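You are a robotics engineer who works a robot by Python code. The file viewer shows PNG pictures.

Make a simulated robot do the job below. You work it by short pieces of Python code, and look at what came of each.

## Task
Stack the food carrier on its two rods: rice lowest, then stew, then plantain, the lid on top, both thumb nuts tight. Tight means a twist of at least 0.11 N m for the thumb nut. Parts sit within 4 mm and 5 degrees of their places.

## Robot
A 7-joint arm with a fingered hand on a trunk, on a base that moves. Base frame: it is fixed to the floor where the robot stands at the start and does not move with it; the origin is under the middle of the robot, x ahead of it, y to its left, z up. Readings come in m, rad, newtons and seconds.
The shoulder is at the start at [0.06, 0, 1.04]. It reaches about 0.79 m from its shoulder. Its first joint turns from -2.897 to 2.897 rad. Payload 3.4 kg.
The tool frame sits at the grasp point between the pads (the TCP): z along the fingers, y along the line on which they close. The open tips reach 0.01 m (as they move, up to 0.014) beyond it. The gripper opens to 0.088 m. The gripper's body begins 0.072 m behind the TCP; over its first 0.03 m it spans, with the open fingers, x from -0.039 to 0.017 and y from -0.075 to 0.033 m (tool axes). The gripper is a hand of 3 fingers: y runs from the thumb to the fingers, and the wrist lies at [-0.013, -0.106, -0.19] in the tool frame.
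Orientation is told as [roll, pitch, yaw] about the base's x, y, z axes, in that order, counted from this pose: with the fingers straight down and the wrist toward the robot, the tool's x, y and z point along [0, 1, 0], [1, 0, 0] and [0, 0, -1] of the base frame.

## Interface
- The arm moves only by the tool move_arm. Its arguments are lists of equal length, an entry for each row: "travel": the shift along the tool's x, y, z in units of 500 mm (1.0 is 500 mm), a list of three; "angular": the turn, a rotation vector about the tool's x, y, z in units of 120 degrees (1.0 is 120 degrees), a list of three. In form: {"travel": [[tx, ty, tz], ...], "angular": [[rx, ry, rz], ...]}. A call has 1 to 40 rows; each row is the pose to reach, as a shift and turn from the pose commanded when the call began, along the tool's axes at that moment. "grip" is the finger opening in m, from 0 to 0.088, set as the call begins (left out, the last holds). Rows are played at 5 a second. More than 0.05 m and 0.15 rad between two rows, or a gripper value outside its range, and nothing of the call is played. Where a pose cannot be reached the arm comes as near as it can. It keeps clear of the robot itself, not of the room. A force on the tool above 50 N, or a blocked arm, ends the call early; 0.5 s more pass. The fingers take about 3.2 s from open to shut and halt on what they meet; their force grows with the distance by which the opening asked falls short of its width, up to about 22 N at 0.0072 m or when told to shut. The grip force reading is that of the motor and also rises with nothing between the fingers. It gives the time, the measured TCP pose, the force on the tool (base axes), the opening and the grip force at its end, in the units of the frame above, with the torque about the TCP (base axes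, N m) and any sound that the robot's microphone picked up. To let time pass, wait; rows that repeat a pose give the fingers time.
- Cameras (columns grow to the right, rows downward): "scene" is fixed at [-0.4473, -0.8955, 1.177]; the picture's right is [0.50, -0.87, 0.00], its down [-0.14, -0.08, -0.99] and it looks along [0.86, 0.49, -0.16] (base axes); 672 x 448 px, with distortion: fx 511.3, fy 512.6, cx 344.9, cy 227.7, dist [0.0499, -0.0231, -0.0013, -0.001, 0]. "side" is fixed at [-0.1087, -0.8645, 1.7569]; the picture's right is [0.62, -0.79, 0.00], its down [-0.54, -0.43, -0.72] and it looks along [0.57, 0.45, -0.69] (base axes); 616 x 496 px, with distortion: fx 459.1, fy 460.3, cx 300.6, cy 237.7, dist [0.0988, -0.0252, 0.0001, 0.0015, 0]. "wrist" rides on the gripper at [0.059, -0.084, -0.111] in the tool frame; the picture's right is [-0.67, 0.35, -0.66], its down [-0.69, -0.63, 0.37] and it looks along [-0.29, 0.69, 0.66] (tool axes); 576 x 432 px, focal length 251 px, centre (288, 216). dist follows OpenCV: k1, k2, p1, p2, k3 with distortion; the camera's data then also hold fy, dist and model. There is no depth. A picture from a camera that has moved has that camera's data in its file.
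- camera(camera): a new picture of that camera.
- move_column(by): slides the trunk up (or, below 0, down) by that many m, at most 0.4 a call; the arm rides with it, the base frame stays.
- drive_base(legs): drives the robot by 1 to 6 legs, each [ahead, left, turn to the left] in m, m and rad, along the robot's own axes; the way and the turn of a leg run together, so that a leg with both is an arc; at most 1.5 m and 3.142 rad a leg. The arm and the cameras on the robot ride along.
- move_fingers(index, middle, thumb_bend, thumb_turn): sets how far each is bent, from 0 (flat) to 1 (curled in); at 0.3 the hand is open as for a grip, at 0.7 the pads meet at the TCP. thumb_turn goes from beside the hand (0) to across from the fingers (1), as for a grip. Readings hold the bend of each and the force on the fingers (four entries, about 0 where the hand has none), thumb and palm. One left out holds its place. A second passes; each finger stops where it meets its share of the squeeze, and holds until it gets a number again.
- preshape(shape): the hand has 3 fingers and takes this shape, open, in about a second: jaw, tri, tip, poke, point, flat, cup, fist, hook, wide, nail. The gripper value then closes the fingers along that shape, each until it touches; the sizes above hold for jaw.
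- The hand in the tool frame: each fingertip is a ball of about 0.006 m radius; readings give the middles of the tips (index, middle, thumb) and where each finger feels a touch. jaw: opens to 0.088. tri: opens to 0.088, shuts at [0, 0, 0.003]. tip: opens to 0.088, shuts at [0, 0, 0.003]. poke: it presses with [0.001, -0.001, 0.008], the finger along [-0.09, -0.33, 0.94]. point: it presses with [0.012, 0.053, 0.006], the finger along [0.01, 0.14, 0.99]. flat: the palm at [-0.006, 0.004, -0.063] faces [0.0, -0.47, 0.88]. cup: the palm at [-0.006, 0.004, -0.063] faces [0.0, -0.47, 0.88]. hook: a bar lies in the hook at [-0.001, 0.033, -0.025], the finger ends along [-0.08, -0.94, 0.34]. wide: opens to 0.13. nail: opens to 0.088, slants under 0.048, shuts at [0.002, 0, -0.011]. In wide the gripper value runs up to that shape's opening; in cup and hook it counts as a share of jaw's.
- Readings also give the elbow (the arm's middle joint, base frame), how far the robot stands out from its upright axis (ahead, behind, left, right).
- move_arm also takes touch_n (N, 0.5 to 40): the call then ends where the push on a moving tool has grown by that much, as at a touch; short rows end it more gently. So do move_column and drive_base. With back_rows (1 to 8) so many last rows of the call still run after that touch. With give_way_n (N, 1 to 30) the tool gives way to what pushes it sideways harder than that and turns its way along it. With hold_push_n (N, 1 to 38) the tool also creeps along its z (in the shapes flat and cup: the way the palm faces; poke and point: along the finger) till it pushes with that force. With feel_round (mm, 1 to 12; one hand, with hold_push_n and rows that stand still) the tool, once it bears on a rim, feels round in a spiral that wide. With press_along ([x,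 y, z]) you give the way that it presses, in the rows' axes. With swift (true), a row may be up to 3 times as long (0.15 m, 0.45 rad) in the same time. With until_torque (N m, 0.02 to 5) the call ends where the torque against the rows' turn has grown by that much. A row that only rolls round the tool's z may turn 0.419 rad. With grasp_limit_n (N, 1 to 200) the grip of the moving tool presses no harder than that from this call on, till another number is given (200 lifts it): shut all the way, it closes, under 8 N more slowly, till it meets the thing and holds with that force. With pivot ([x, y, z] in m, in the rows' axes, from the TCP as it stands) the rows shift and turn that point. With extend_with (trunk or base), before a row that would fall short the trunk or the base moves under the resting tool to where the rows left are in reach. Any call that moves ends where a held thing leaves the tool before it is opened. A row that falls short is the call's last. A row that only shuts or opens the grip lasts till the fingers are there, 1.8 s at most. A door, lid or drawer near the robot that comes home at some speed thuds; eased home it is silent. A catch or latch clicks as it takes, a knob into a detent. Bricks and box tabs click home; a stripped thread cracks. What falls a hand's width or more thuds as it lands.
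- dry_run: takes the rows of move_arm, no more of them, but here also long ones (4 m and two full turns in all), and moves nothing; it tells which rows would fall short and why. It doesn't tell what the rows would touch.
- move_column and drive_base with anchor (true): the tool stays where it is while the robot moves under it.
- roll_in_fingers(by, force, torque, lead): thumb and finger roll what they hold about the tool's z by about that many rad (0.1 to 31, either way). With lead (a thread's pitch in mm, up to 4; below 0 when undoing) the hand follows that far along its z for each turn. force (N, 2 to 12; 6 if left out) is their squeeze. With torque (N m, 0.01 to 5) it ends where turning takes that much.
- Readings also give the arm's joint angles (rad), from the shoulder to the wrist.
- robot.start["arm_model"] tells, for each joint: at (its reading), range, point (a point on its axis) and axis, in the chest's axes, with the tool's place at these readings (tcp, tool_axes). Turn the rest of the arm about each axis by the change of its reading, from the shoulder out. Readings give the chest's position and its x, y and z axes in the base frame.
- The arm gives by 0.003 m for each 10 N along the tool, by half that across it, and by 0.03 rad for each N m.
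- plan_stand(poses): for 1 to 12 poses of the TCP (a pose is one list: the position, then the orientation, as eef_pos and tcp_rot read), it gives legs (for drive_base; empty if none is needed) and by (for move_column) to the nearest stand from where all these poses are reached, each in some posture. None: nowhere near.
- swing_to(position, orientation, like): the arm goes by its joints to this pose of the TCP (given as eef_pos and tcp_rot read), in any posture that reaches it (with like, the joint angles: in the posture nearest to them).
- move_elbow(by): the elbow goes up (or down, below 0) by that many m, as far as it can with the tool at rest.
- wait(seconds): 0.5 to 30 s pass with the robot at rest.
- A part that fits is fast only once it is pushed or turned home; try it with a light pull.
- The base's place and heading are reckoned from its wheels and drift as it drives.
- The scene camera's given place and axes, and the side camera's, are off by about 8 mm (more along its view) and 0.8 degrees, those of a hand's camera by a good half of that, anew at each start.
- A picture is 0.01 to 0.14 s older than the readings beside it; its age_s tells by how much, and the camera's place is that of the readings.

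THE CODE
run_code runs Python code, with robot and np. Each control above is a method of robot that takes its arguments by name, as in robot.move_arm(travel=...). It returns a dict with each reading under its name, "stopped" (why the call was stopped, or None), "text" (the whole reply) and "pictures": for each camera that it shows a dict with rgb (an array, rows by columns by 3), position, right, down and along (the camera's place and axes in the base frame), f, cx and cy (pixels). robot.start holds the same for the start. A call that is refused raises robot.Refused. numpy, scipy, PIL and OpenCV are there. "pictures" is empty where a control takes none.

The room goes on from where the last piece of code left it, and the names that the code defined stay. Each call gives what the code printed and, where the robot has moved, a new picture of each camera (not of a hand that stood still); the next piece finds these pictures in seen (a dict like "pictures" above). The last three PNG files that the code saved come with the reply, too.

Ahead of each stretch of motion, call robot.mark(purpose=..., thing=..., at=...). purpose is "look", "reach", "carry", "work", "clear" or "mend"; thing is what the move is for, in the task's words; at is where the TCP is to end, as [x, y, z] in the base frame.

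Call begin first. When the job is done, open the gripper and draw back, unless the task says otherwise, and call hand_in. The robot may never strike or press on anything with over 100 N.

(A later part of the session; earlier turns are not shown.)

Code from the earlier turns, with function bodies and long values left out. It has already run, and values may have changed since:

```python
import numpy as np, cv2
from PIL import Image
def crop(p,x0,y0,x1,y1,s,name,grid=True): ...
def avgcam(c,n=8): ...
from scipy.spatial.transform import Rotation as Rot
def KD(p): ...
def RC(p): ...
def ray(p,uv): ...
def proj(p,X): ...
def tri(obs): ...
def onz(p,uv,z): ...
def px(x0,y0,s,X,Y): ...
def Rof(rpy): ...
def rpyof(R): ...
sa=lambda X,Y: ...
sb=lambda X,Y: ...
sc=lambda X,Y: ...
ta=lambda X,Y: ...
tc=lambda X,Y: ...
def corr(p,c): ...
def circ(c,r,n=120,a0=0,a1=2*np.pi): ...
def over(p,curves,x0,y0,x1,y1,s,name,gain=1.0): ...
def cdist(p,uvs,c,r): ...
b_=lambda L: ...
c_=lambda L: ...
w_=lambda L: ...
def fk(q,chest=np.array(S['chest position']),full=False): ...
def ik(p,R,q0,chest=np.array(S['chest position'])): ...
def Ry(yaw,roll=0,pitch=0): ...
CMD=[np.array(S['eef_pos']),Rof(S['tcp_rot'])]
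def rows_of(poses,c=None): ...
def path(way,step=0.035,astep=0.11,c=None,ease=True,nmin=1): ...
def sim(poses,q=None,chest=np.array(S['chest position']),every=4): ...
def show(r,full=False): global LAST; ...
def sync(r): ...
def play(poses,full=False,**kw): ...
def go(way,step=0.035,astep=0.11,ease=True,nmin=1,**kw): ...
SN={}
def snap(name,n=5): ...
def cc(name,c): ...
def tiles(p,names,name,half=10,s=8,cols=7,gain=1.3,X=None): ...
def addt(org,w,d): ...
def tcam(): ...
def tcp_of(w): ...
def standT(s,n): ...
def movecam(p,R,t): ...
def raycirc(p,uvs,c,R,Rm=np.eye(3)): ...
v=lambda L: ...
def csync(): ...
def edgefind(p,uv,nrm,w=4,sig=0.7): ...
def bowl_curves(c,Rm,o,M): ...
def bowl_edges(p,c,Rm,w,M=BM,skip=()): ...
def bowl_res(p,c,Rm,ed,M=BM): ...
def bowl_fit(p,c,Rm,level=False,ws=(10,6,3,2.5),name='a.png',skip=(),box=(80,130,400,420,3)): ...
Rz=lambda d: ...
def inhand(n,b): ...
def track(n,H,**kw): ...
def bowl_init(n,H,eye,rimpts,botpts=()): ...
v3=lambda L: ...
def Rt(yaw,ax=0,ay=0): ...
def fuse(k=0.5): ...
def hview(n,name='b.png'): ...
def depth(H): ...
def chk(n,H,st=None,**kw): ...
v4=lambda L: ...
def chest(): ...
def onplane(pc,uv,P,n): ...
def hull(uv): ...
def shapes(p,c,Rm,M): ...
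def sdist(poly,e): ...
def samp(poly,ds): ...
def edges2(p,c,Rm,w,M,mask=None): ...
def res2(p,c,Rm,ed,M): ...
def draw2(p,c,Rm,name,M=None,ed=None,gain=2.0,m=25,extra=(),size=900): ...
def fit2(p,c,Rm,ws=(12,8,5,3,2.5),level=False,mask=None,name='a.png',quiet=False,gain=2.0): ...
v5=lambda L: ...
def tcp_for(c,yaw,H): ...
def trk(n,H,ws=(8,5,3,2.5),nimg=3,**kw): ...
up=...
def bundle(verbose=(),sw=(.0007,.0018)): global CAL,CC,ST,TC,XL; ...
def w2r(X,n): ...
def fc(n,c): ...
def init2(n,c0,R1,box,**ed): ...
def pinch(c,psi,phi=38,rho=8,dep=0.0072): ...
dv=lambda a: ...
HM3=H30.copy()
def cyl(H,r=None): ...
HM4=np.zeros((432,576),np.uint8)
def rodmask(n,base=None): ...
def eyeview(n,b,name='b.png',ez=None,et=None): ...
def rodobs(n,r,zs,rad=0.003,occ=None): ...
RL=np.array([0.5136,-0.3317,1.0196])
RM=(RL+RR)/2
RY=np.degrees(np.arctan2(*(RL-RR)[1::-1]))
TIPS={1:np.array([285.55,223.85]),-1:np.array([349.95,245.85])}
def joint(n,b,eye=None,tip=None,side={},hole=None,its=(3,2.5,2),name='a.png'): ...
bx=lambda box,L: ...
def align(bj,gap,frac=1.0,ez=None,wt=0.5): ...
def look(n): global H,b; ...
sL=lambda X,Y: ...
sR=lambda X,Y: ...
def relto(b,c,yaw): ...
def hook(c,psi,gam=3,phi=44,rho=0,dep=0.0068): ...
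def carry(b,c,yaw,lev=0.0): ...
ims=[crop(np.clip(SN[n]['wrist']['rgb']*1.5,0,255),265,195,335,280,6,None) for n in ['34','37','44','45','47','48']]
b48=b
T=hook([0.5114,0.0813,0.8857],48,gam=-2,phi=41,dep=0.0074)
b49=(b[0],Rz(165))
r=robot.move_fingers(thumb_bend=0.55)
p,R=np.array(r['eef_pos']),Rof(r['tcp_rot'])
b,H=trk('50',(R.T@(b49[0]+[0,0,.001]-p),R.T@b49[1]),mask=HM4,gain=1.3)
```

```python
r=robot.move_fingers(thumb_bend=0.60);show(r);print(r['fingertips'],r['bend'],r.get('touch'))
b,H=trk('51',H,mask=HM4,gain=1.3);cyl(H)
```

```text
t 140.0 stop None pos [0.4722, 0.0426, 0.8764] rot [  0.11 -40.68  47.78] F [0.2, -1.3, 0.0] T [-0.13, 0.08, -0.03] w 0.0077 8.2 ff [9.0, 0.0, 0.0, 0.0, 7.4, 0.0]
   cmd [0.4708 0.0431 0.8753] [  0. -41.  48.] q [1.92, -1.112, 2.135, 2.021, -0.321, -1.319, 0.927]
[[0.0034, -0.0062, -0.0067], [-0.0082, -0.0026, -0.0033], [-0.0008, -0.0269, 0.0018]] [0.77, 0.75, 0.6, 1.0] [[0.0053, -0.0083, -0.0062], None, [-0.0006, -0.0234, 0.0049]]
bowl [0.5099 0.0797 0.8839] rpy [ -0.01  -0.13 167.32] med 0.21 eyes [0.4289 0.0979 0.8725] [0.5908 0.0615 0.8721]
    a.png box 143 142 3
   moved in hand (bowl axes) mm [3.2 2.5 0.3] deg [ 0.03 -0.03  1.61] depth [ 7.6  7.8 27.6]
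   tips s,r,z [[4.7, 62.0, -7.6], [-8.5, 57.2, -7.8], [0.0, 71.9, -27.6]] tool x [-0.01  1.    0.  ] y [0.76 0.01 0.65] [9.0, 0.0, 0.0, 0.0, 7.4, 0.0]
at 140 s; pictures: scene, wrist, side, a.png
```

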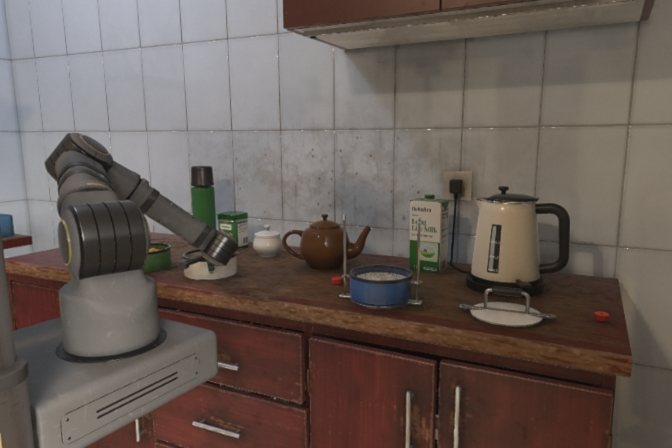

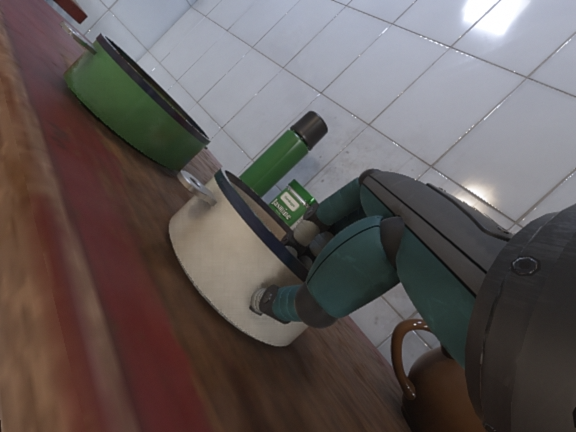

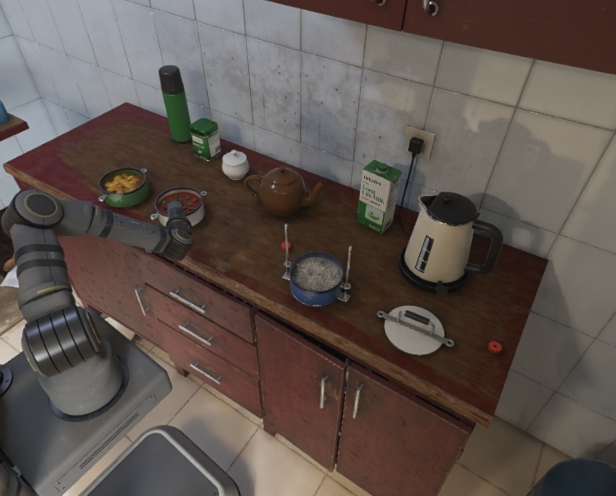

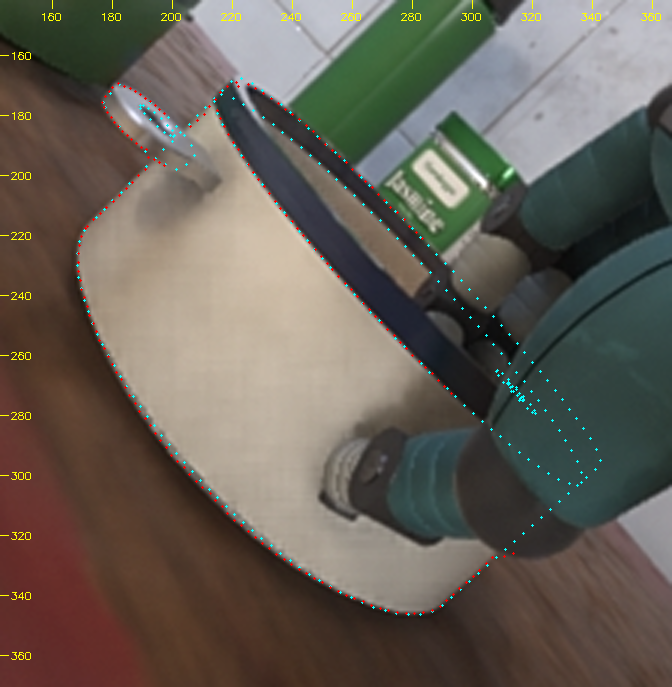

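```python
c=CMD[0]+CMD[1]@H[0];print(c)
def hook2(c,psi,gam=0,phi=44,rho=5,dep=0.0068,rr=0.0615,ref=(-0.0022,-0.0085,-0.0085)):
    d=dv(psi+gam); R=Rot.from_rotvec(-d*np.radians(rho)).as_matrix()@Rt(psi,-phi)
    return np.array(c)-d*rr-[0,0,dep]-R@np.array(ref),R
T=hook2(c,48);print(T[0])
robot.mark(purpose='mend',thing='stew',at=T[0].tolist())
r=robot.move_fingers(thumb_bend=0.40);show(r)
b51=b
r=go([T],step=.004,astep=.05)
r=robot.move_fingers(index=0.785,middle=0.772,thumb_bend=0.52);show(r);print(r['fingertips'],r['bend'],r.get('touch'))
p,R=np.array(r['eef_pos']),Rof(r['tcp_rot'])
b,H=trk('52',(R.T@(b51[0]-p),R.T@b51[1]),mask=HM4|HM3,gain=1.3);cyl(H)
```

```text
[0.5074 0.081  0.8841]
[0.4726 0.0457 0.8769]
t 141.4 stop None pos [0.4724, 0.043, 0.8768] rot [  0.11 -40.91  47.78] F [-0.6, -0.2, 1.9] T [0.01, 0.03, 0.01] w 0.0187 1.3 ff [3.3, 0.0, 0.1, 0.1, 0.0, 0.1]
   cmd [0.4708 0.0431 0.8753] [  0. -41.  48.] q [1.92, -1.114, 2.135, 2.021, -0.318, -1.323, 0.925]
t 142.9 stop None pos [0.4729, 0.0467, 0.8785] rot [ -6.99 -43.72  53.  ] F [-0.8, -0.1, 0.8] T [0.0, -0.04, 0.0] w 0.0203 0.7 ff [0.6, 0.0, 0.1, 0.0, 0.1, 0.0]
   cmd [0.4726 0.0457 0.8769] [ -6.93 -43.79  52.81] q [1.899, -1.145, 2.142, 2.028, -0.225, -1.356, 0.822]
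t 144.2 stop None pos [0.4732, 0.0469, 0.8786] rot [ -7.1  -43.49  52.83] F [0.7, 0.3, 0.3] T [-0.16, 0.11, -0.03] w 0.0107 9.1 ff [7.3, 1.7, 0.0, 0.0, 8.7, 0.0]
   cmd [0.4726 0.0457 0.8769] [ -6.93 -43.79  52.81] q [1.897, -1.143, 2.14, 2.028, -0.23, -1.351, 0.824]
[[0.0038, -0.0059, -0.0062], [-0.0087, -0.0055, -0.0071], [-0.0002, -0.0299, 0.005]] [0.77, 0.76, 0.57, 1.0] [[0.004, -0.0091, -0.0085], [-0.0074, -0.0085, -0.0108], [-0.0005, -0.0271, 0.0069]]
bowl [0.5089 0.0808 0.8867] rpy [  0.02  -0.02 173.98] med 0.2 eyes [0.4263 0.0895 0.8751] [0.5914 0.0721 0.8751]
    a.png box 139 140 3
   moved in hand (bowl axes) mm [ 3.  -2.6  1.8] deg [ 0.08 -0.1   6.59] depth [ 7.3  5.2 31.5]
   tips s,r,z [[7.0, 58.5, -7.3], [-7.1, 59.1, -5.2], [0.0, 67.9, -31.5]] tool x [ 0.02  1.   -0.09] y [0.72 0.05 0.69] [7.3, 1.7, 0.0, 0.0, 8.7, 0.0]
at 144 s; pictures: scene, wrist, side, a.png
```

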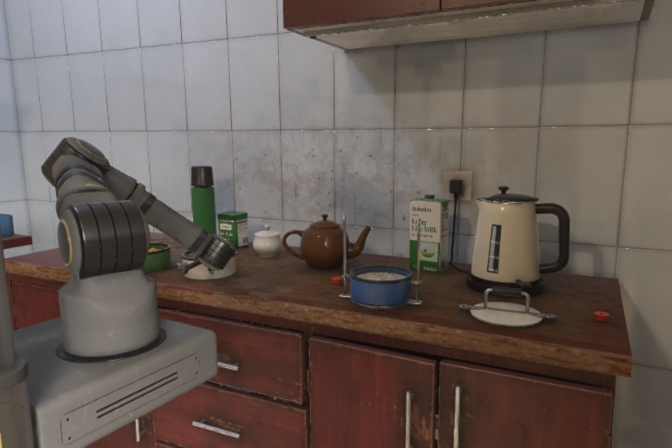

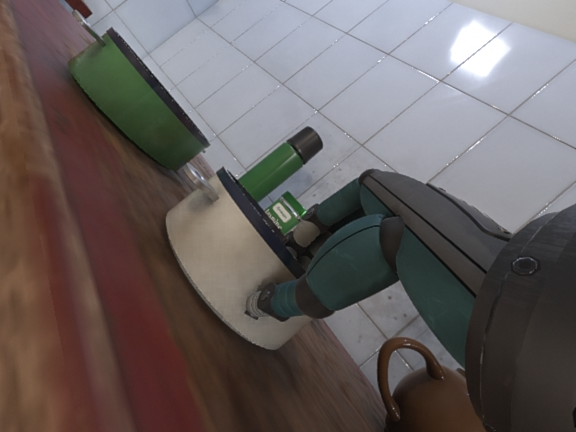

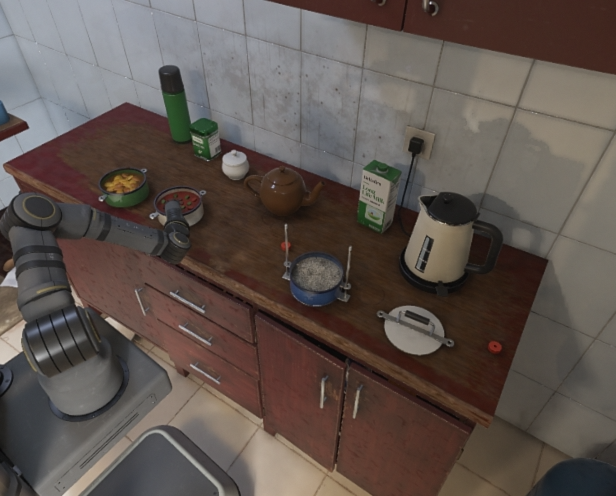

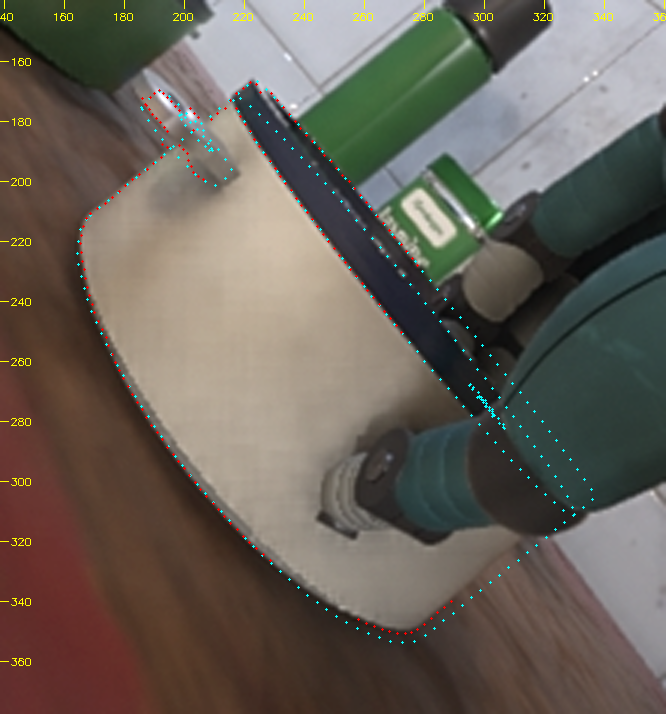

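```python
r=robot.move_fingers(index=0.785,middle=0.775,thumb_bend=0.55);show(r);print(r['fingertips'],r['bend'],r.get('touch'))
p,R=np.array(r['eef_pos']),Rof(r['tcp_rot'])
b,H=trk('53',(R.T@(np.array([0.5115,0.0838,0.8865])-p),R.T@Rz(168)),ws=(3,2,1.5,1.5),mask=HM4|HM3,gain=1.3);cyl(H)
```

```text
t 145.7 stop None pos [0.4729, 0.0464, 0.8787] rot [ -7.1  -43.77  52.88] F [-0.1, -0.4, 1.2] T [-0.02, 0.02, 0.01] w 0.0144 1.2 ff [0.7, 0.0, 0.0, 0.0, 1.1, 0.2]
   cmd [0.4726 0.0457 0.8769] [ -6.93 -43.79  52.81] q [1.899, -1.145, 2.142, 2.028, -0.227, -1.354, 0.822]
[[0.0044, -0.0077, -0.0069], [-0.0087, -0.0055, -0.0071], [-0.0006, -0.035, 0.0026]] [0.77, 0.77, 0.49, 1.0] [[0.0048, -0.0108, -0.0067], None, [-0.0002, -0.0312, 0.0076]]
bowl [0.5076 0.083  0.8847] rpy [  0.1   -0.   168.38] med 0.1 eyes [0.4262 0.0997 0.8731] [0.5888 0.0663 0.8731]
    a.png box 137 136 3
   moved in hand (bowl axes) mm [ 4.7  0.7 -0.9] deg [-0.02 -0.03  0.35] depth [ 7.7  4.8 32.9]
   tips s,r,z [[7.4, 61.2, -7.7], [-6.9, 60.2, -4.8], [0.0, 74.1, -32.9]] tool x [ 0.04  1.   -0.09] y [0.72 0.03 0.69] [0.7, 0.0, 0.0, 0.0, 1.1, 0.2]
at 146 s; pictures: scene, wrist, side, a.png
```

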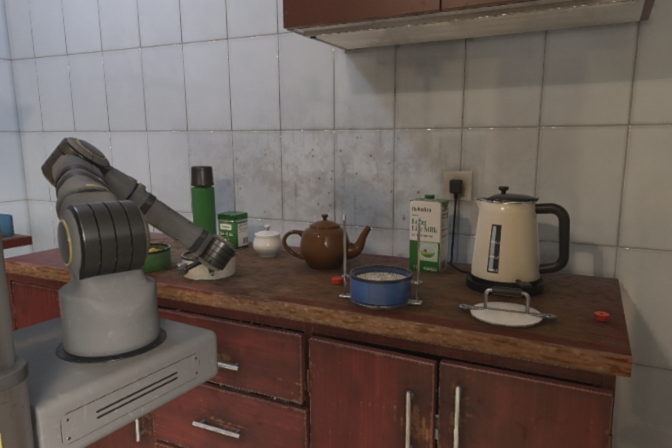

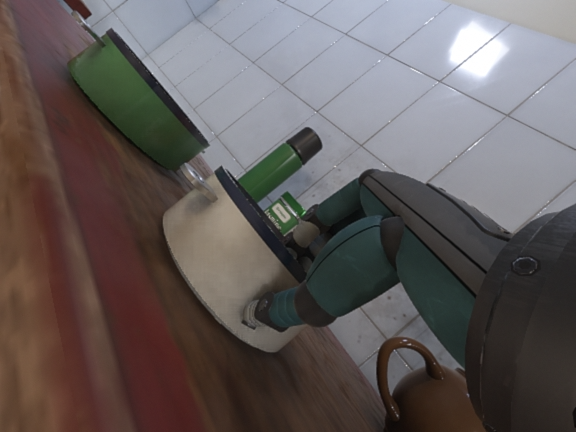

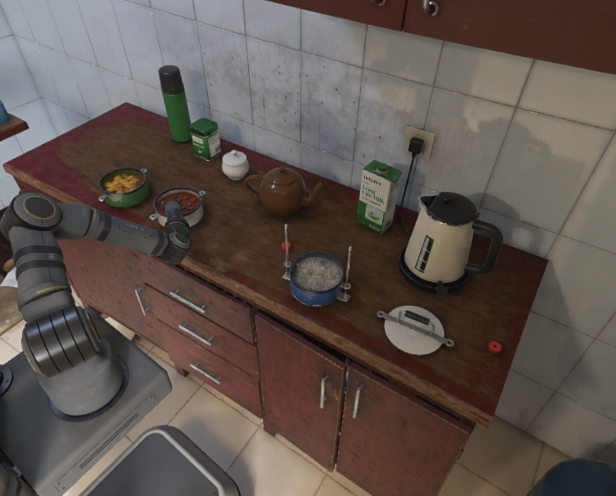

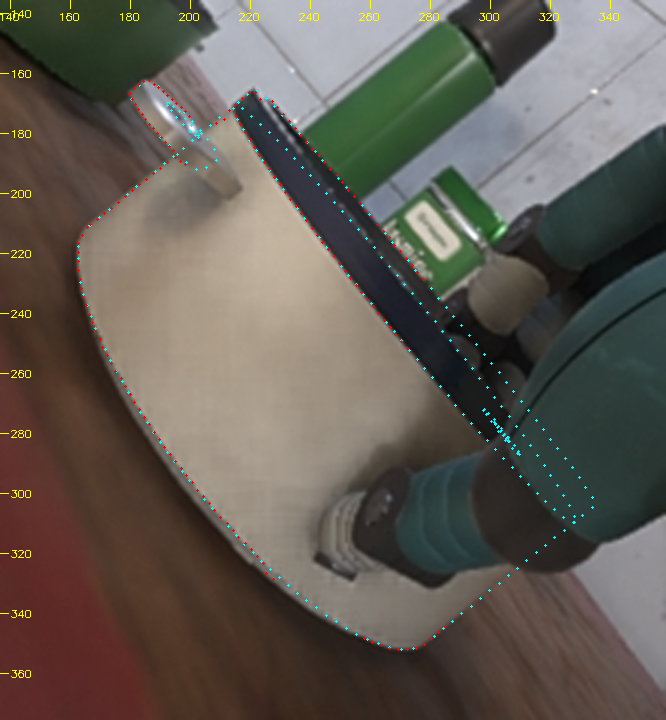

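```python
r=robot.move_fingers(index=0.80,middle=0.785,thumb_bend=0.61);show(r);print(r['fingertips'],r['bend'],r.get('touch'))
H0=(H[0]+np.array([0,0.0015,0.0015]),H[1])
b,H=trk('54',H0,ws=(5,3,2,1.5,1.5),mask=HM4|HM3,gain=1.3);cyl(H)
```

```text
t 147.3 stop None pos [0.4739, 0.0461, 0.8787] rot [ -6.99 -43.43  52.88] F [0.4, 0.0, -0.6] T [-0.16, 0.15, 0.0] w 0.0094 14.0 ff [7.4, 6.2, 0.0, 0.1, 14.2, 0.1]
   cmd [0.4726 0.0457 0.8769] [ -6.93 -43.79  52.81] q [1.897, -1.143, 2.138, 2.028, -0.234, -1.349, 0.826]
[[0.0042, -0.007, -0.0087], [-0.0085, -0.0055, -0.0097], [-0.0008, -0.0277, 0.0034]] [0.78, 0.78, 0.55, 1.0] [[0.0049, -0.0094, -0.0105], [-0.0076, -0.0088, -0.0112], [0.0018, -0.0251, 0.0052]]
bowl [0.513  0.0856 0.8838] rpy [  2.    -0.9  164.45] med 0.53 eyes [0.4328 0.1076 0.8735] [0.5927 0.063  0.8709]
    a.png box 139 135 3
   moved in hand (bowl axes) mm [-2.8 -1.9 -1.3] deg [ 1.61 -0.81 -3.85] depth [ 6.7  3.8 29.4]
   tips s,r,z [[6.9, 67.0, -6.7], [-5.6, 66.8, -3.8], [0.0, 72.5, -29.4]] tool x [ 0.02  1.   -0.09] y [0.7  0.05 0.71] [7.4, 6.2, 0.0, 0.1, 14.2, 0.1]
at 147 s; pictures: scene, wrist, side, a.png
```

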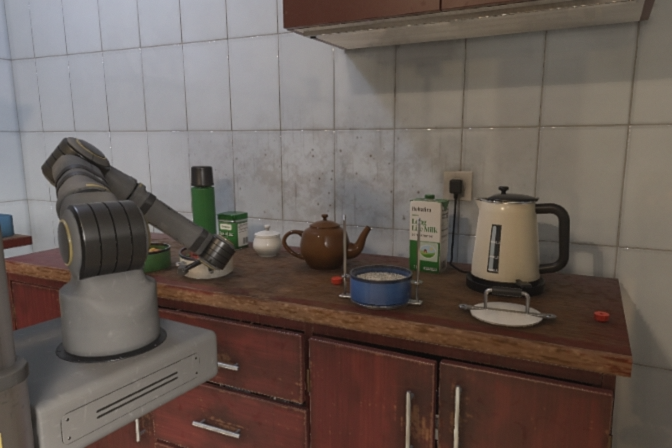

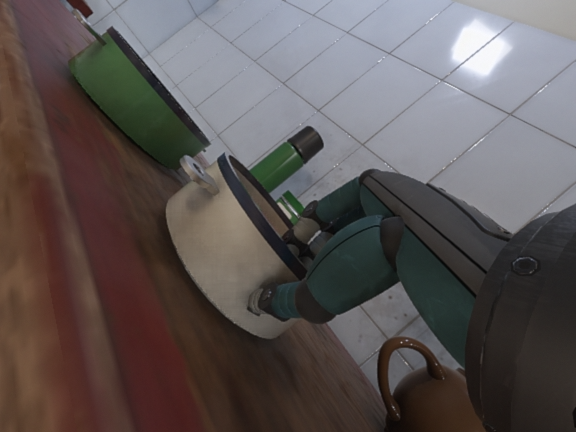

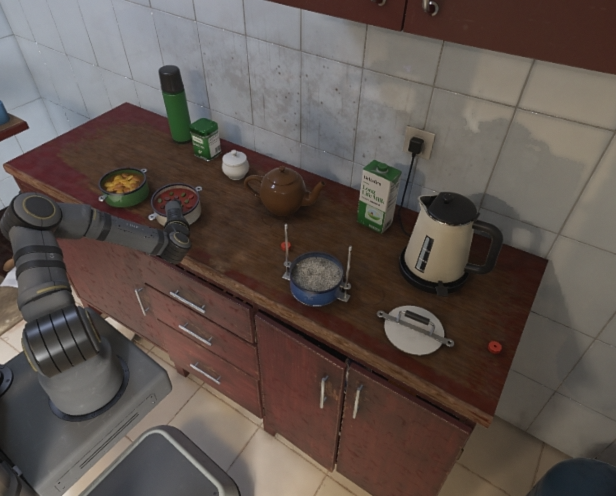

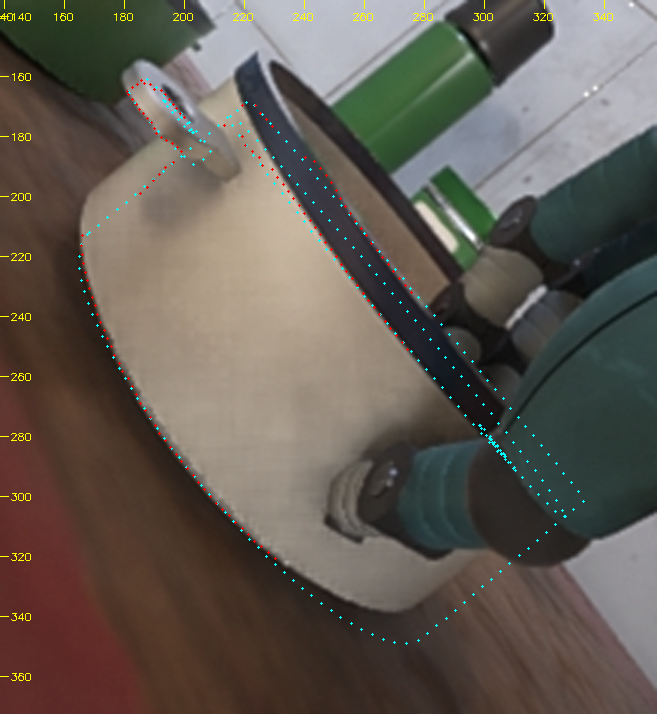

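```python
H=init2('54',(0.508,0.083,0.892),Rz(168),(139,135,3),body=[(262,50),(340,120),(410,200),(140,145),(81,225),(105,345),(220,505),(400,612),(455,580)],eye=[(122,78),(140,60),(160,132)],band=[(250,125),(320,235),(420,365)])
b,H=trk('54',H,ws=(3,2,1.5,1.5),mask=HM4|HM3,gain=1.3);cyl(H)
def low(b): return min((b[0]+b[1]@[.063*np.cos(a),.063*np.sin(a),-.0535])[2] for a in np.linspace(0,6.28,60))
print(low(b))
```

```text
init [-0.3 -0.2  0.3  0.7 -1.1  1.3 -0.  -0.3  0.2 -0.4 -0.  -0.4  0.5 -0.  -0.3]
bowl [0.5027 0.0846 0.8939] rpy [ -4.87   3.43 172.4 ] med 0.11 eyes [0.4214 0.0964 0.8774] [0.5856 0.0745 0.8873]
    a.png box 139 126 3
   moved in hand (bowl axes) mm [-0.1  0.8  0.1] deg [ 0.1  -0.03 -0.69] depth [ 7.9  5.1 29.6]
   tips s,r,z [[6.6, 60.4, -7.9], [-7.2, 61.2, -5.1], [0.0, 69.8, -29.6]] tool x [ 0.11  0.99 -0.09] y [ 0.79 -0.03  0.61] [7.4, 6.2, 0.0, 0.1, 14.2, 0.1]
0.8341296998716036
at 147 s; pictures: a.png
```

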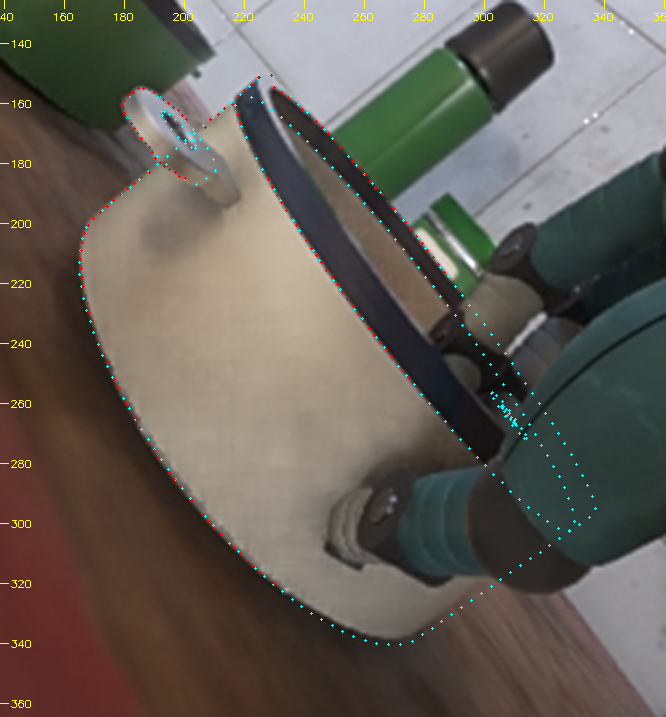

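```python
def level_about_tcp(b,frac=1.0):
    z=b[1][:,2]; ax=np.cross(z,[0,0,1]); return Rot.from_rotvec(ax*frac).as_matrix()
T=(CMD[0]+[0,0,.016],level_about_tcp(b,.8)@CMD[1])
robot.mark(purpose='carry',thing='stew',at=T[0].tolist())
r=go([T],step=.003,astep=.02);print(r['fingertips'],r['bend'],r.get('touch'))
b,H=trk('55',H,ws=(8,5,3,2,1.5),mask=HM4|HM3,gain=1.3);cyl(H);print(low(b))
```

```text
t 150.0 stop None pos [0.4729, 0.0455, 0.895] rot [ -6.25 -39.19  52.25] F [-0.7, 0.0, -4.0] T [-0.17, 0.17, -0.01] w 0.0094 13.9 ff [7.4, 6.3, 0.0, 0.1, 13.7, 0.0]
   cmd [0.4726 0.0457 0.8929] [ -6.35 -39.06  52.42] q [1.855, -1.079, 2.061, 2.04, -0.368, -1.267, 0.897]
[[0.0042, -0.007, -0.0087], [-0.0073, -0.0058, -0.0099], [-0.0008, -0.0277, 0.0034]] [0.78, 0.78, 0.55, 1.0] [[0.004, -0.0095, -0.0111], [-0.0078, -0.0094, -0.0115], [0.0008, -0.0248, 0.0056]]
bowl [0.5024 0.0847 0.9071] rpy [ -1.79   0.9  172.39] med 0.1 eyes [0.4204 0.096  0.8941] [0.5849 0.0741 0.8968]
    a.png box 140 126 3
   moved in hand (bowl axes) mm [-0.1  0.4  0.3] deg [-0.16  0.15 -0.18] depth [ 8.   5.3 29.7]
   tips s,r,z [[6.6, 60.1, -8.0], [-5.9, 61.0, -5.3], [0.0, 69.5, -29.7]] tool x [ 0.1   0.99 -0.09] y [ 0.8  -0.03  0.61] [7.4, 6.3, 0.0, 0.1, 13.7, 0.0]
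0.8513938391304324
at 150 s; pictures: scene, wrist, side, a.png
```

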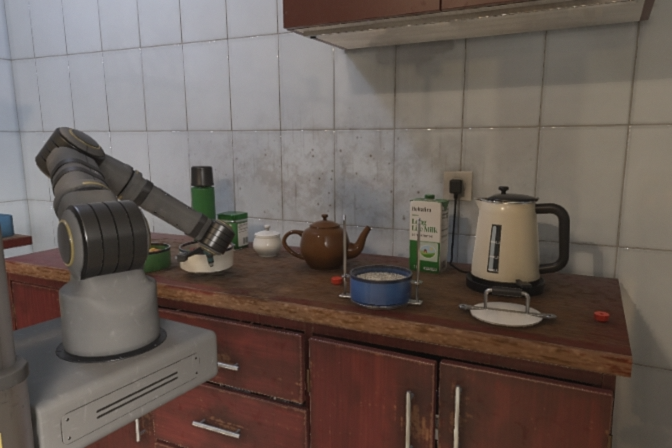

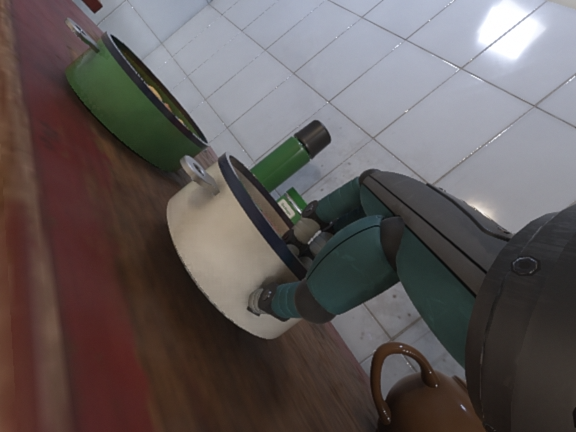

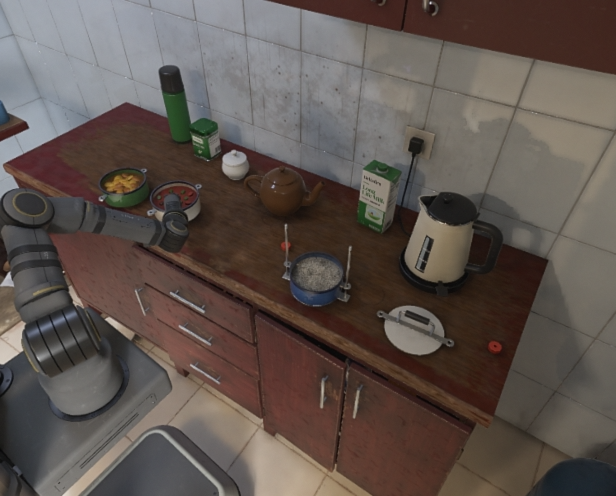

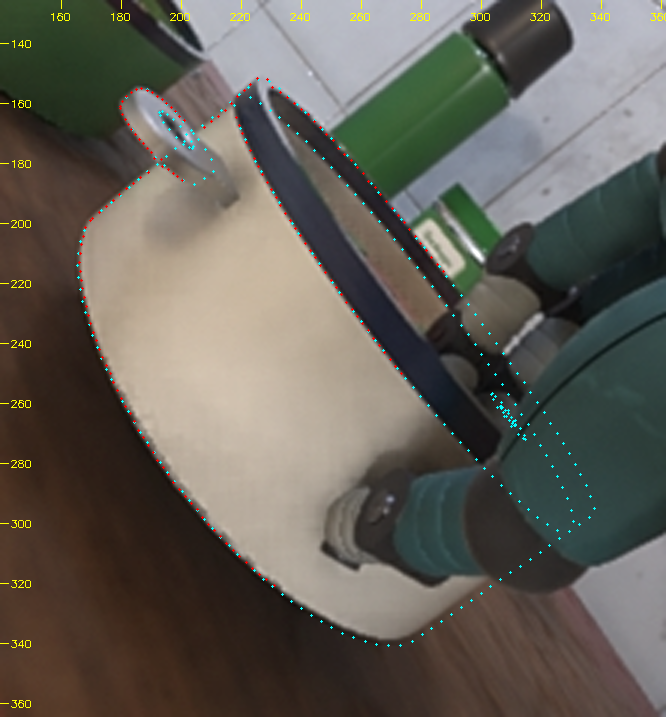

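```python
way=[carry(b,[0.505,0,0.918],155,.5),carry(b,[0.51,-0.13,0.935],126,.9)]
way2=[carry(b,[0.515,-0.20,1.065],114,1),carry(b,[0.524,-0.31,1.095],106,1),carry(b,[RM[0],RM[1],1.092],RY,1)]
P=path(way+way2,.04,.11);print(len(P));print(robot.dry_run(**rows_of(P))['text'])
robot.mark(purpose='carry',thing='stew',at=way2[-1][0].tolist())
r=go(way,step=.018,astep=.055);print(r['fingertips'],r['bend'])
b,H=trk('56',H,ws=(8,5,3,2,1.5),mask=HM4|HM3,gain=1.3);cyl(H);print(low(b))
crop(np.clip(SN['56']['wrist']['rgb']*1.5,0,255),150,190,310,350,6,'b.png')
```

```text
19
every row is in reach
fingertips at the last pose, as now bent (base frame): [[0.476, -0.391, 1.084], [0.472, -0.402, 1.086], [0.465, -0.393, 1.062]]
t 153.9 stop None pos [0.463, -0.1359, 0.9256] rot [ -6.19 -37.64   5.79] F [-0.1, 0.4, -4.3] T [-0.01, 0.25, 0.04] w 0.0094 13.5 ff [7.4, 6.4, 0.0, 0.0, 13.7, 0.1]
   cmd [ 0.461  -0.1366  0.9246] [ -6.34 -37.44   5.99] q [1.581, -0.934, 1.843, 2.433, 0.061, -0.73, 0.819]
[[0.0042, -0.007, -0.0087], [-0.0073, -0.0058, -0.0099], [-0.0008, -0.0277, 0.0034]] [0.78, 0.78, 0.55, 1.0]
bowl [ 0.5125 -0.1326  0.9372] rpy [ -1.1    0.33 125.06] med 0.2 eyes [ 0.465  -0.0645  0.9251] [ 0.5604 -0.2004  0.9261]
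    a.png box 143 128 3
   moved in hand (bowl axes) mm [-2.   0.3  0.4] deg [-0.68  0.3  -0.91] depth [ 7.6  4.9 29.1]
   tips s,r,z [[6.8, 61.1, -7.6], [-5.5, 61.6, -4.9], [0.0, 70.6, -29.1]] tool x [ 0.08  0.99 -0.09] y [ 0.8  -0.01  0.59] [7.4, 6.4, 0.0, 0.0, 13.7, 0.1]
0.882450968359132
at 154 s; pictures: scene, wrist, side, a.png, b.png
```

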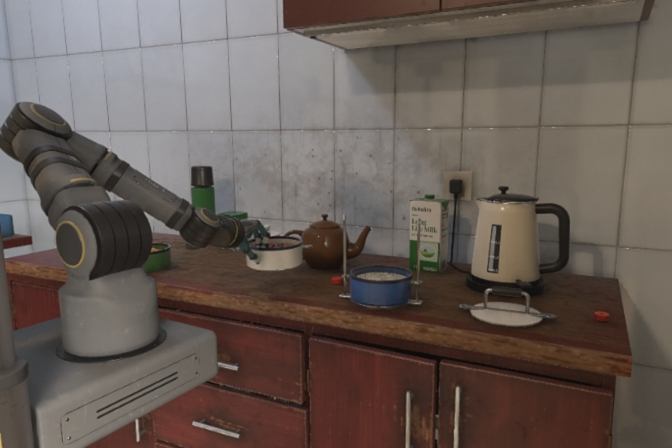

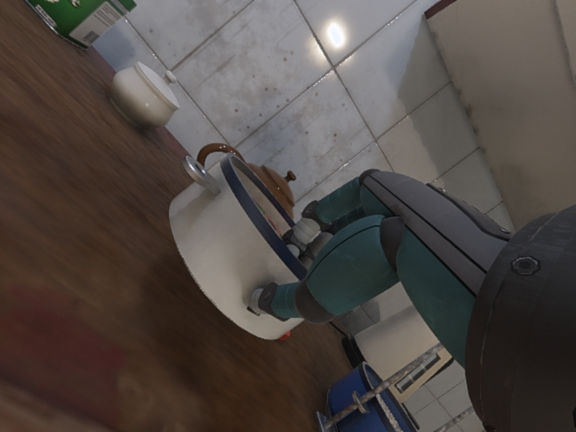

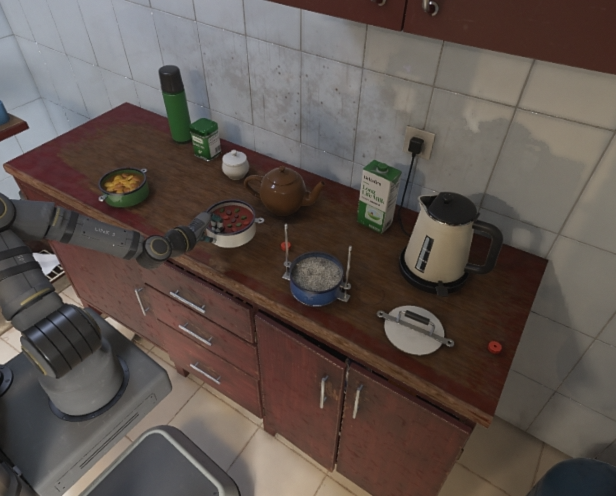

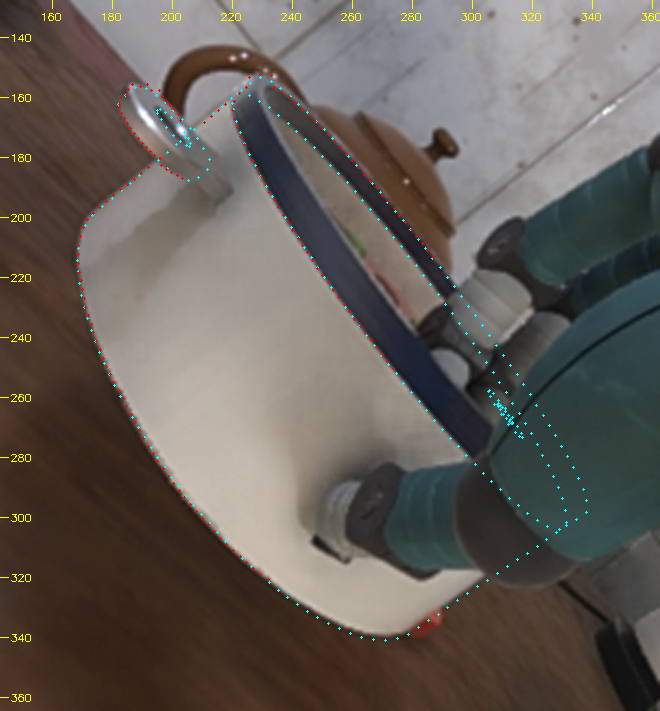

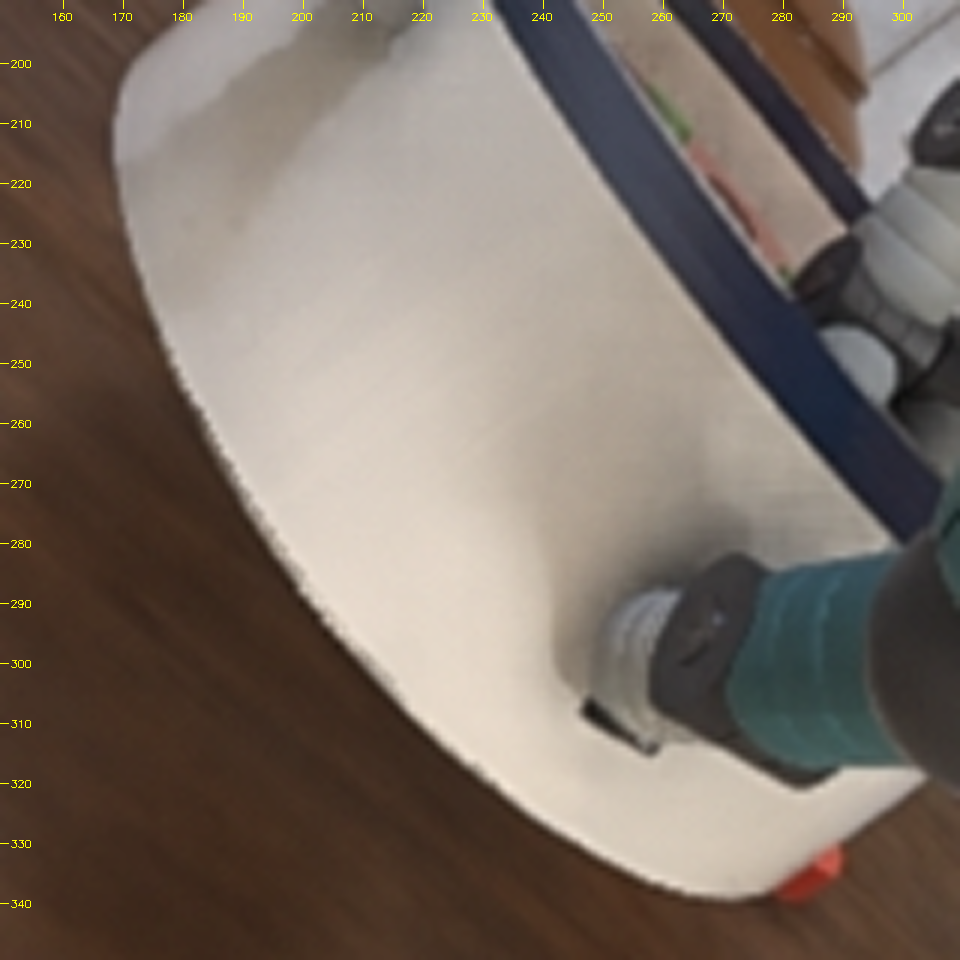

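```python
way2=[carry(b,[0.515,-0.20,1.065],114,.5),carry(b,[0.524,-0.31,1.095],106,.7),carry(b,[RM[0],RM[1]+.004,1.088],RY,.7),carry(b,[RM[0],RM[1],1.046],RY,.7)]
P=path(way2,.017,.05)
cs=np.array([p+R@H[0] for p,R in P]);print(len(P));print(np.c_[cs.round(3),(np.hypot(*(cs[:,:2]-RL[:2]).T)-.071).round(3),(cs[:,2]-.054-RL[2]).round(3)])
assert all(np.maximum(np.hypot(*(cs[:,:2]-RL[:2]).T)-.071,cs[:,2]-.054-RL[2])>.008)
robot.mark(purpose='carry',thing='stew',at=way2[-1][0].tolist())
r=play(P);print(r['fingertips'],r['bend'])
look('57')
```

```text
26
[[ 0.511 -0.133  0.941  0.128 -0.133]
 [ 0.511 -0.135  0.952  0.126 -0.122]
 [ 0.511 -0.138  0.968  0.122 -0.106]
 [ 0.512 -0.143  0.984  0.117 -0.09 ]
 [ 0.512 -0.149  0.999  0.111 -0.074]
 [ 0.512 -0.157  1.014  0.104 -0.059]
 [ 0.513 -0.165  1.029  0.095 -0.045]
 [ 0.514 -0.176  1.043  0.085 -0.031]
 [ 0.514 -0.187  1.055  0.073 -0.018]
 [ 0.515 -0.201  1.066  0.059 -0.008]
 [ 0.516 -0.217  1.074  0.044  0.   ]
 [ 0.518 -0.233  1.08   0.028  0.007]
 [ 0.519 -0.249  1.086  0.012  0.012]
 [ 0.52  -0.266  1.09  -0.005  0.016]
 [ 0.522 -0.283  1.093 -0.022  0.019]
 [ 0.523 -0.3    1.095 -0.038  0.021]
 [ 0.525 -0.318  1.095 -0.053  0.021]
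 [ 0.526 -0.334  1.095 -0.058  0.021]
 [ 0.527 -0.351  1.094 -0.047  0.021]
 [ 0.528 -0.368  1.093 -0.032  0.02 ]
 [ 0.529 -0.385  1.092 -0.015  0.019]
 [ 0.53  -0.402  1.09   0.001  0.017]
 [ 0.531 -0.411  1.079  0.01   0.005]
 [ 0.531 -0.413  1.062  0.012 -0.011]
 [ 0.531 -0.413  1.051  0.012 -0.022]
 [ 0.531 -0.413  1.046  0.012 -0.028]]
t 159.6 stop None pos [0.4841, -0.3975, 1.0355] rot [ -6.3  -36.67 -17.36] F [0.3, 0.0, -4.7] T [0.06, 0.22, 0.0] w 0.0093 13.3 ff [7.5, 6.1, 0.0, 0.0, 13.2, 0.0]
   cmd [ 0.4827 -0.3975  1.0357] [ -6.35 -36.84 -17.3 ] q [2.124, -0.325, 1.681, 2.222, -0.309, -0.454, 0.487]
[[0.0042, -0.007, -0.0087], [-0.0076, -0.0069, -0.0099], [-0.0008, -0.0277, 0.0034]] [0.78, 0.78, 0.55, 1.0]
bowl [ 0.5323 -0.4134  1.0461] rpy [ -0.47   0.57 101.86] med 0.11 eyes [ 0.5154 -0.3322  1.0336] [ 0.5495 -0.4947  1.0353]
   moved in hand (bowl axes) mm [ 0.  -0.6  0.6] deg [-0.29  0.5   0.07] depth [ 7.7  5.6 29.1]
   tips s,r,z [[6.6, 61.7, -7.7], [-5.8, 63.1, -5.6], [0.0, 71.4, -29.1]] tool x [ 0.08  0.99 -0.09] y [ 0.81 -0.01  0.59] [7.5, 6.1, 0.0, 0.0, 13.2, 0.0]
(np.int64(140), np.int64(141), 12)
   eye-rod 1 [ 1.8 -0.6 10.3]
   eye-rod -1 [ 2.  -0.5 11.9]
at 160 s; pictures: scene, wrist, side, a.png, b.png, c.png
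```

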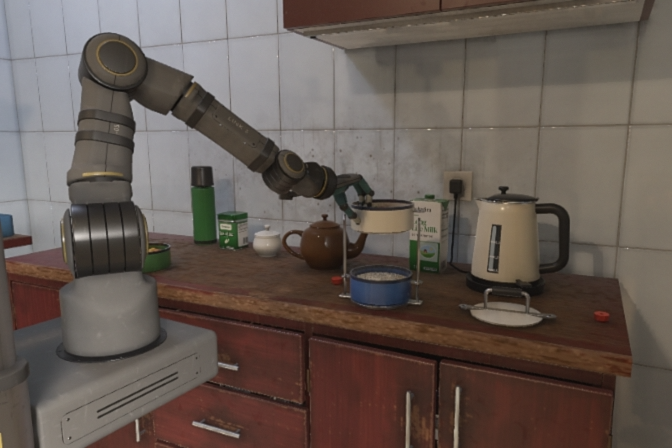

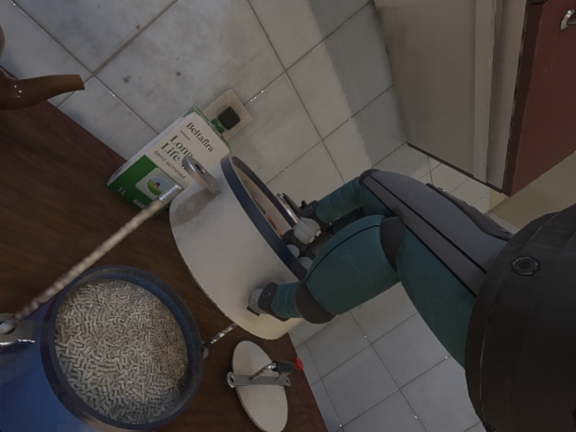

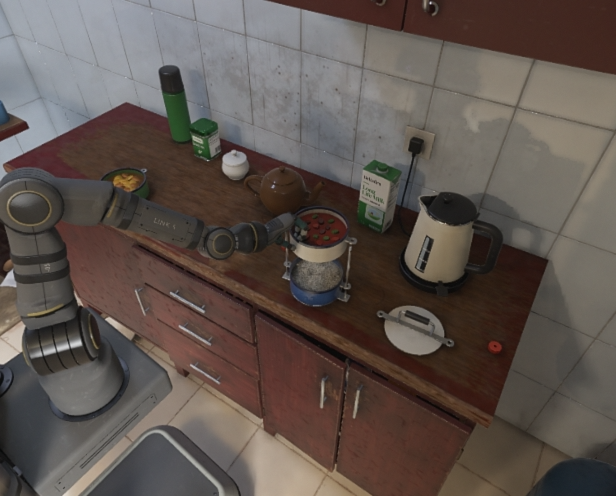

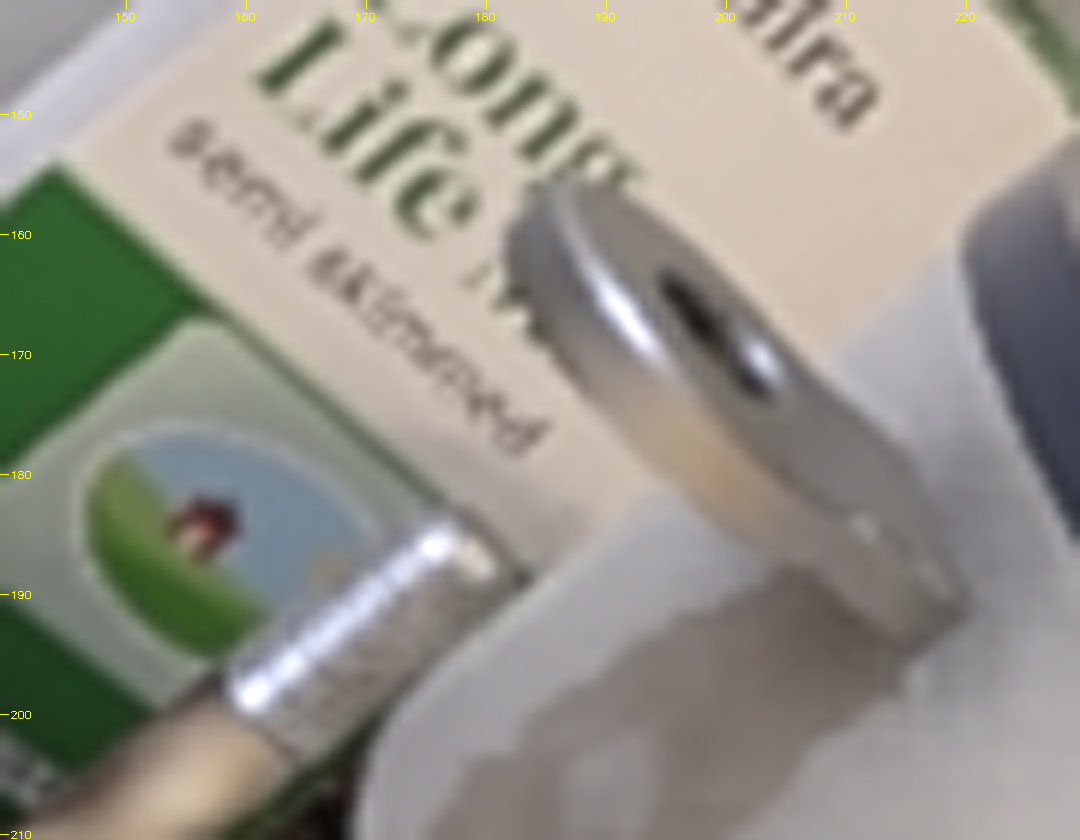

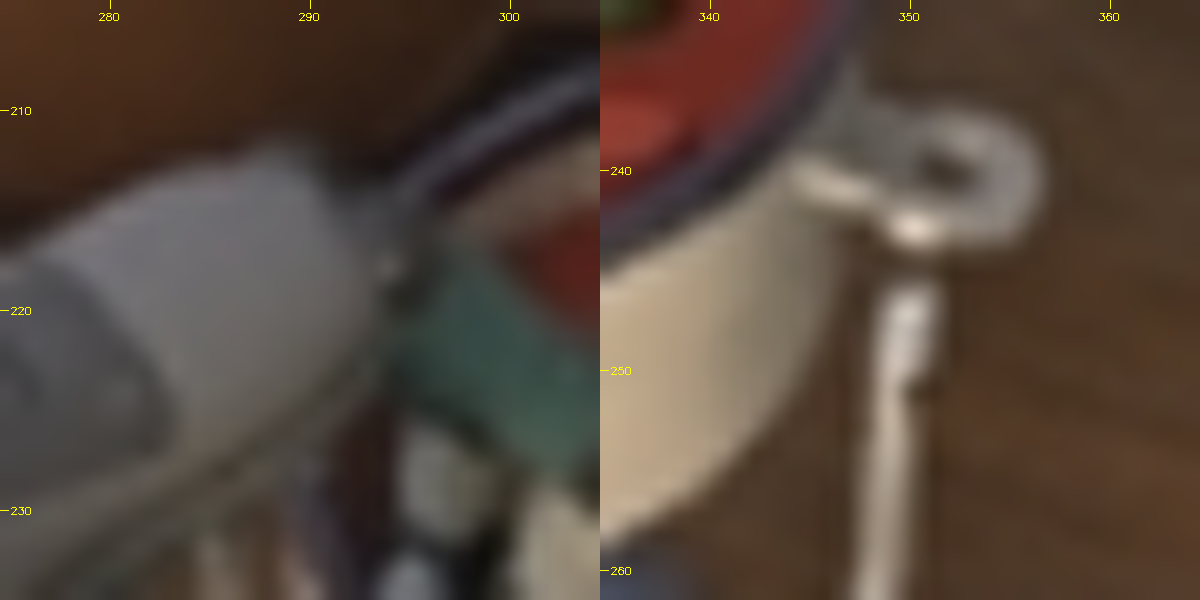

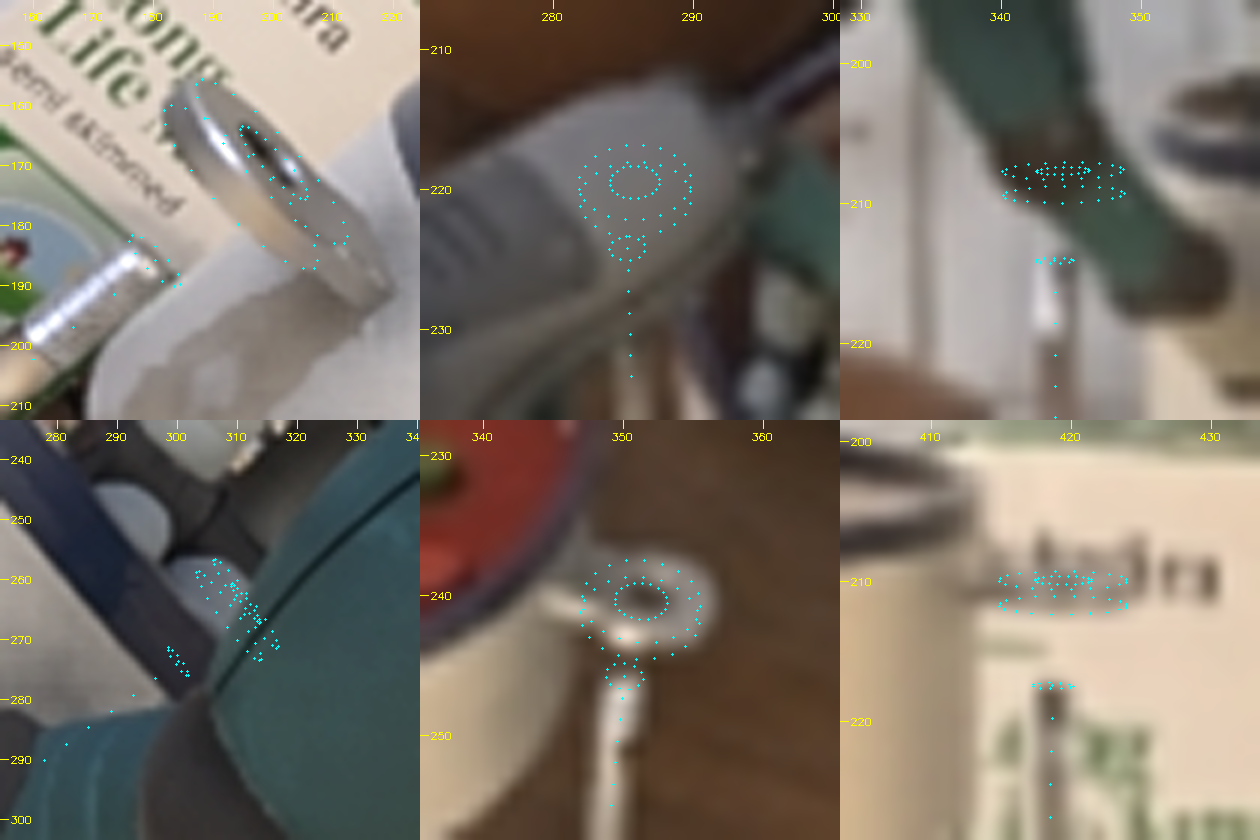

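```python
print(sR(948,177),sL(200,300),TIPS)
bj,H=joint('57',b,tip=px(*SN['57']['box'],480,543),hole=px(*SN['57']['box'],722,335),side={-1:sR(948,178)})
T=align(bj,.004);print((T[0]-CMD[0])*1000,np.degrees(Rot.from_matrix(T[1]@CMD[1].T).as_rotvec()))
```

```text
[351.9  240.35] [284.5 219.5] {1: array([285.55, 223.85]), -1: array([349.95, 245.85])}
joint [ 0.5333 -0.4138  1.0462] [ -0.45   0.7  101.54] res [ 0.   0.   1.5  0.7  0.1 -0.5 -0.2  0.4  0.6  2.3 -1.5  1.8]
   eye-rod 1 [ 3.2 -1.  10.2]
   eye-rod -1 [ 2.5 -1.1 12.3]
    a.png box 143 127 3
[-2.9516  0.8535 -6.2456] [-0.      0.      0.2399]
at 160 s; pictures: a.png
```

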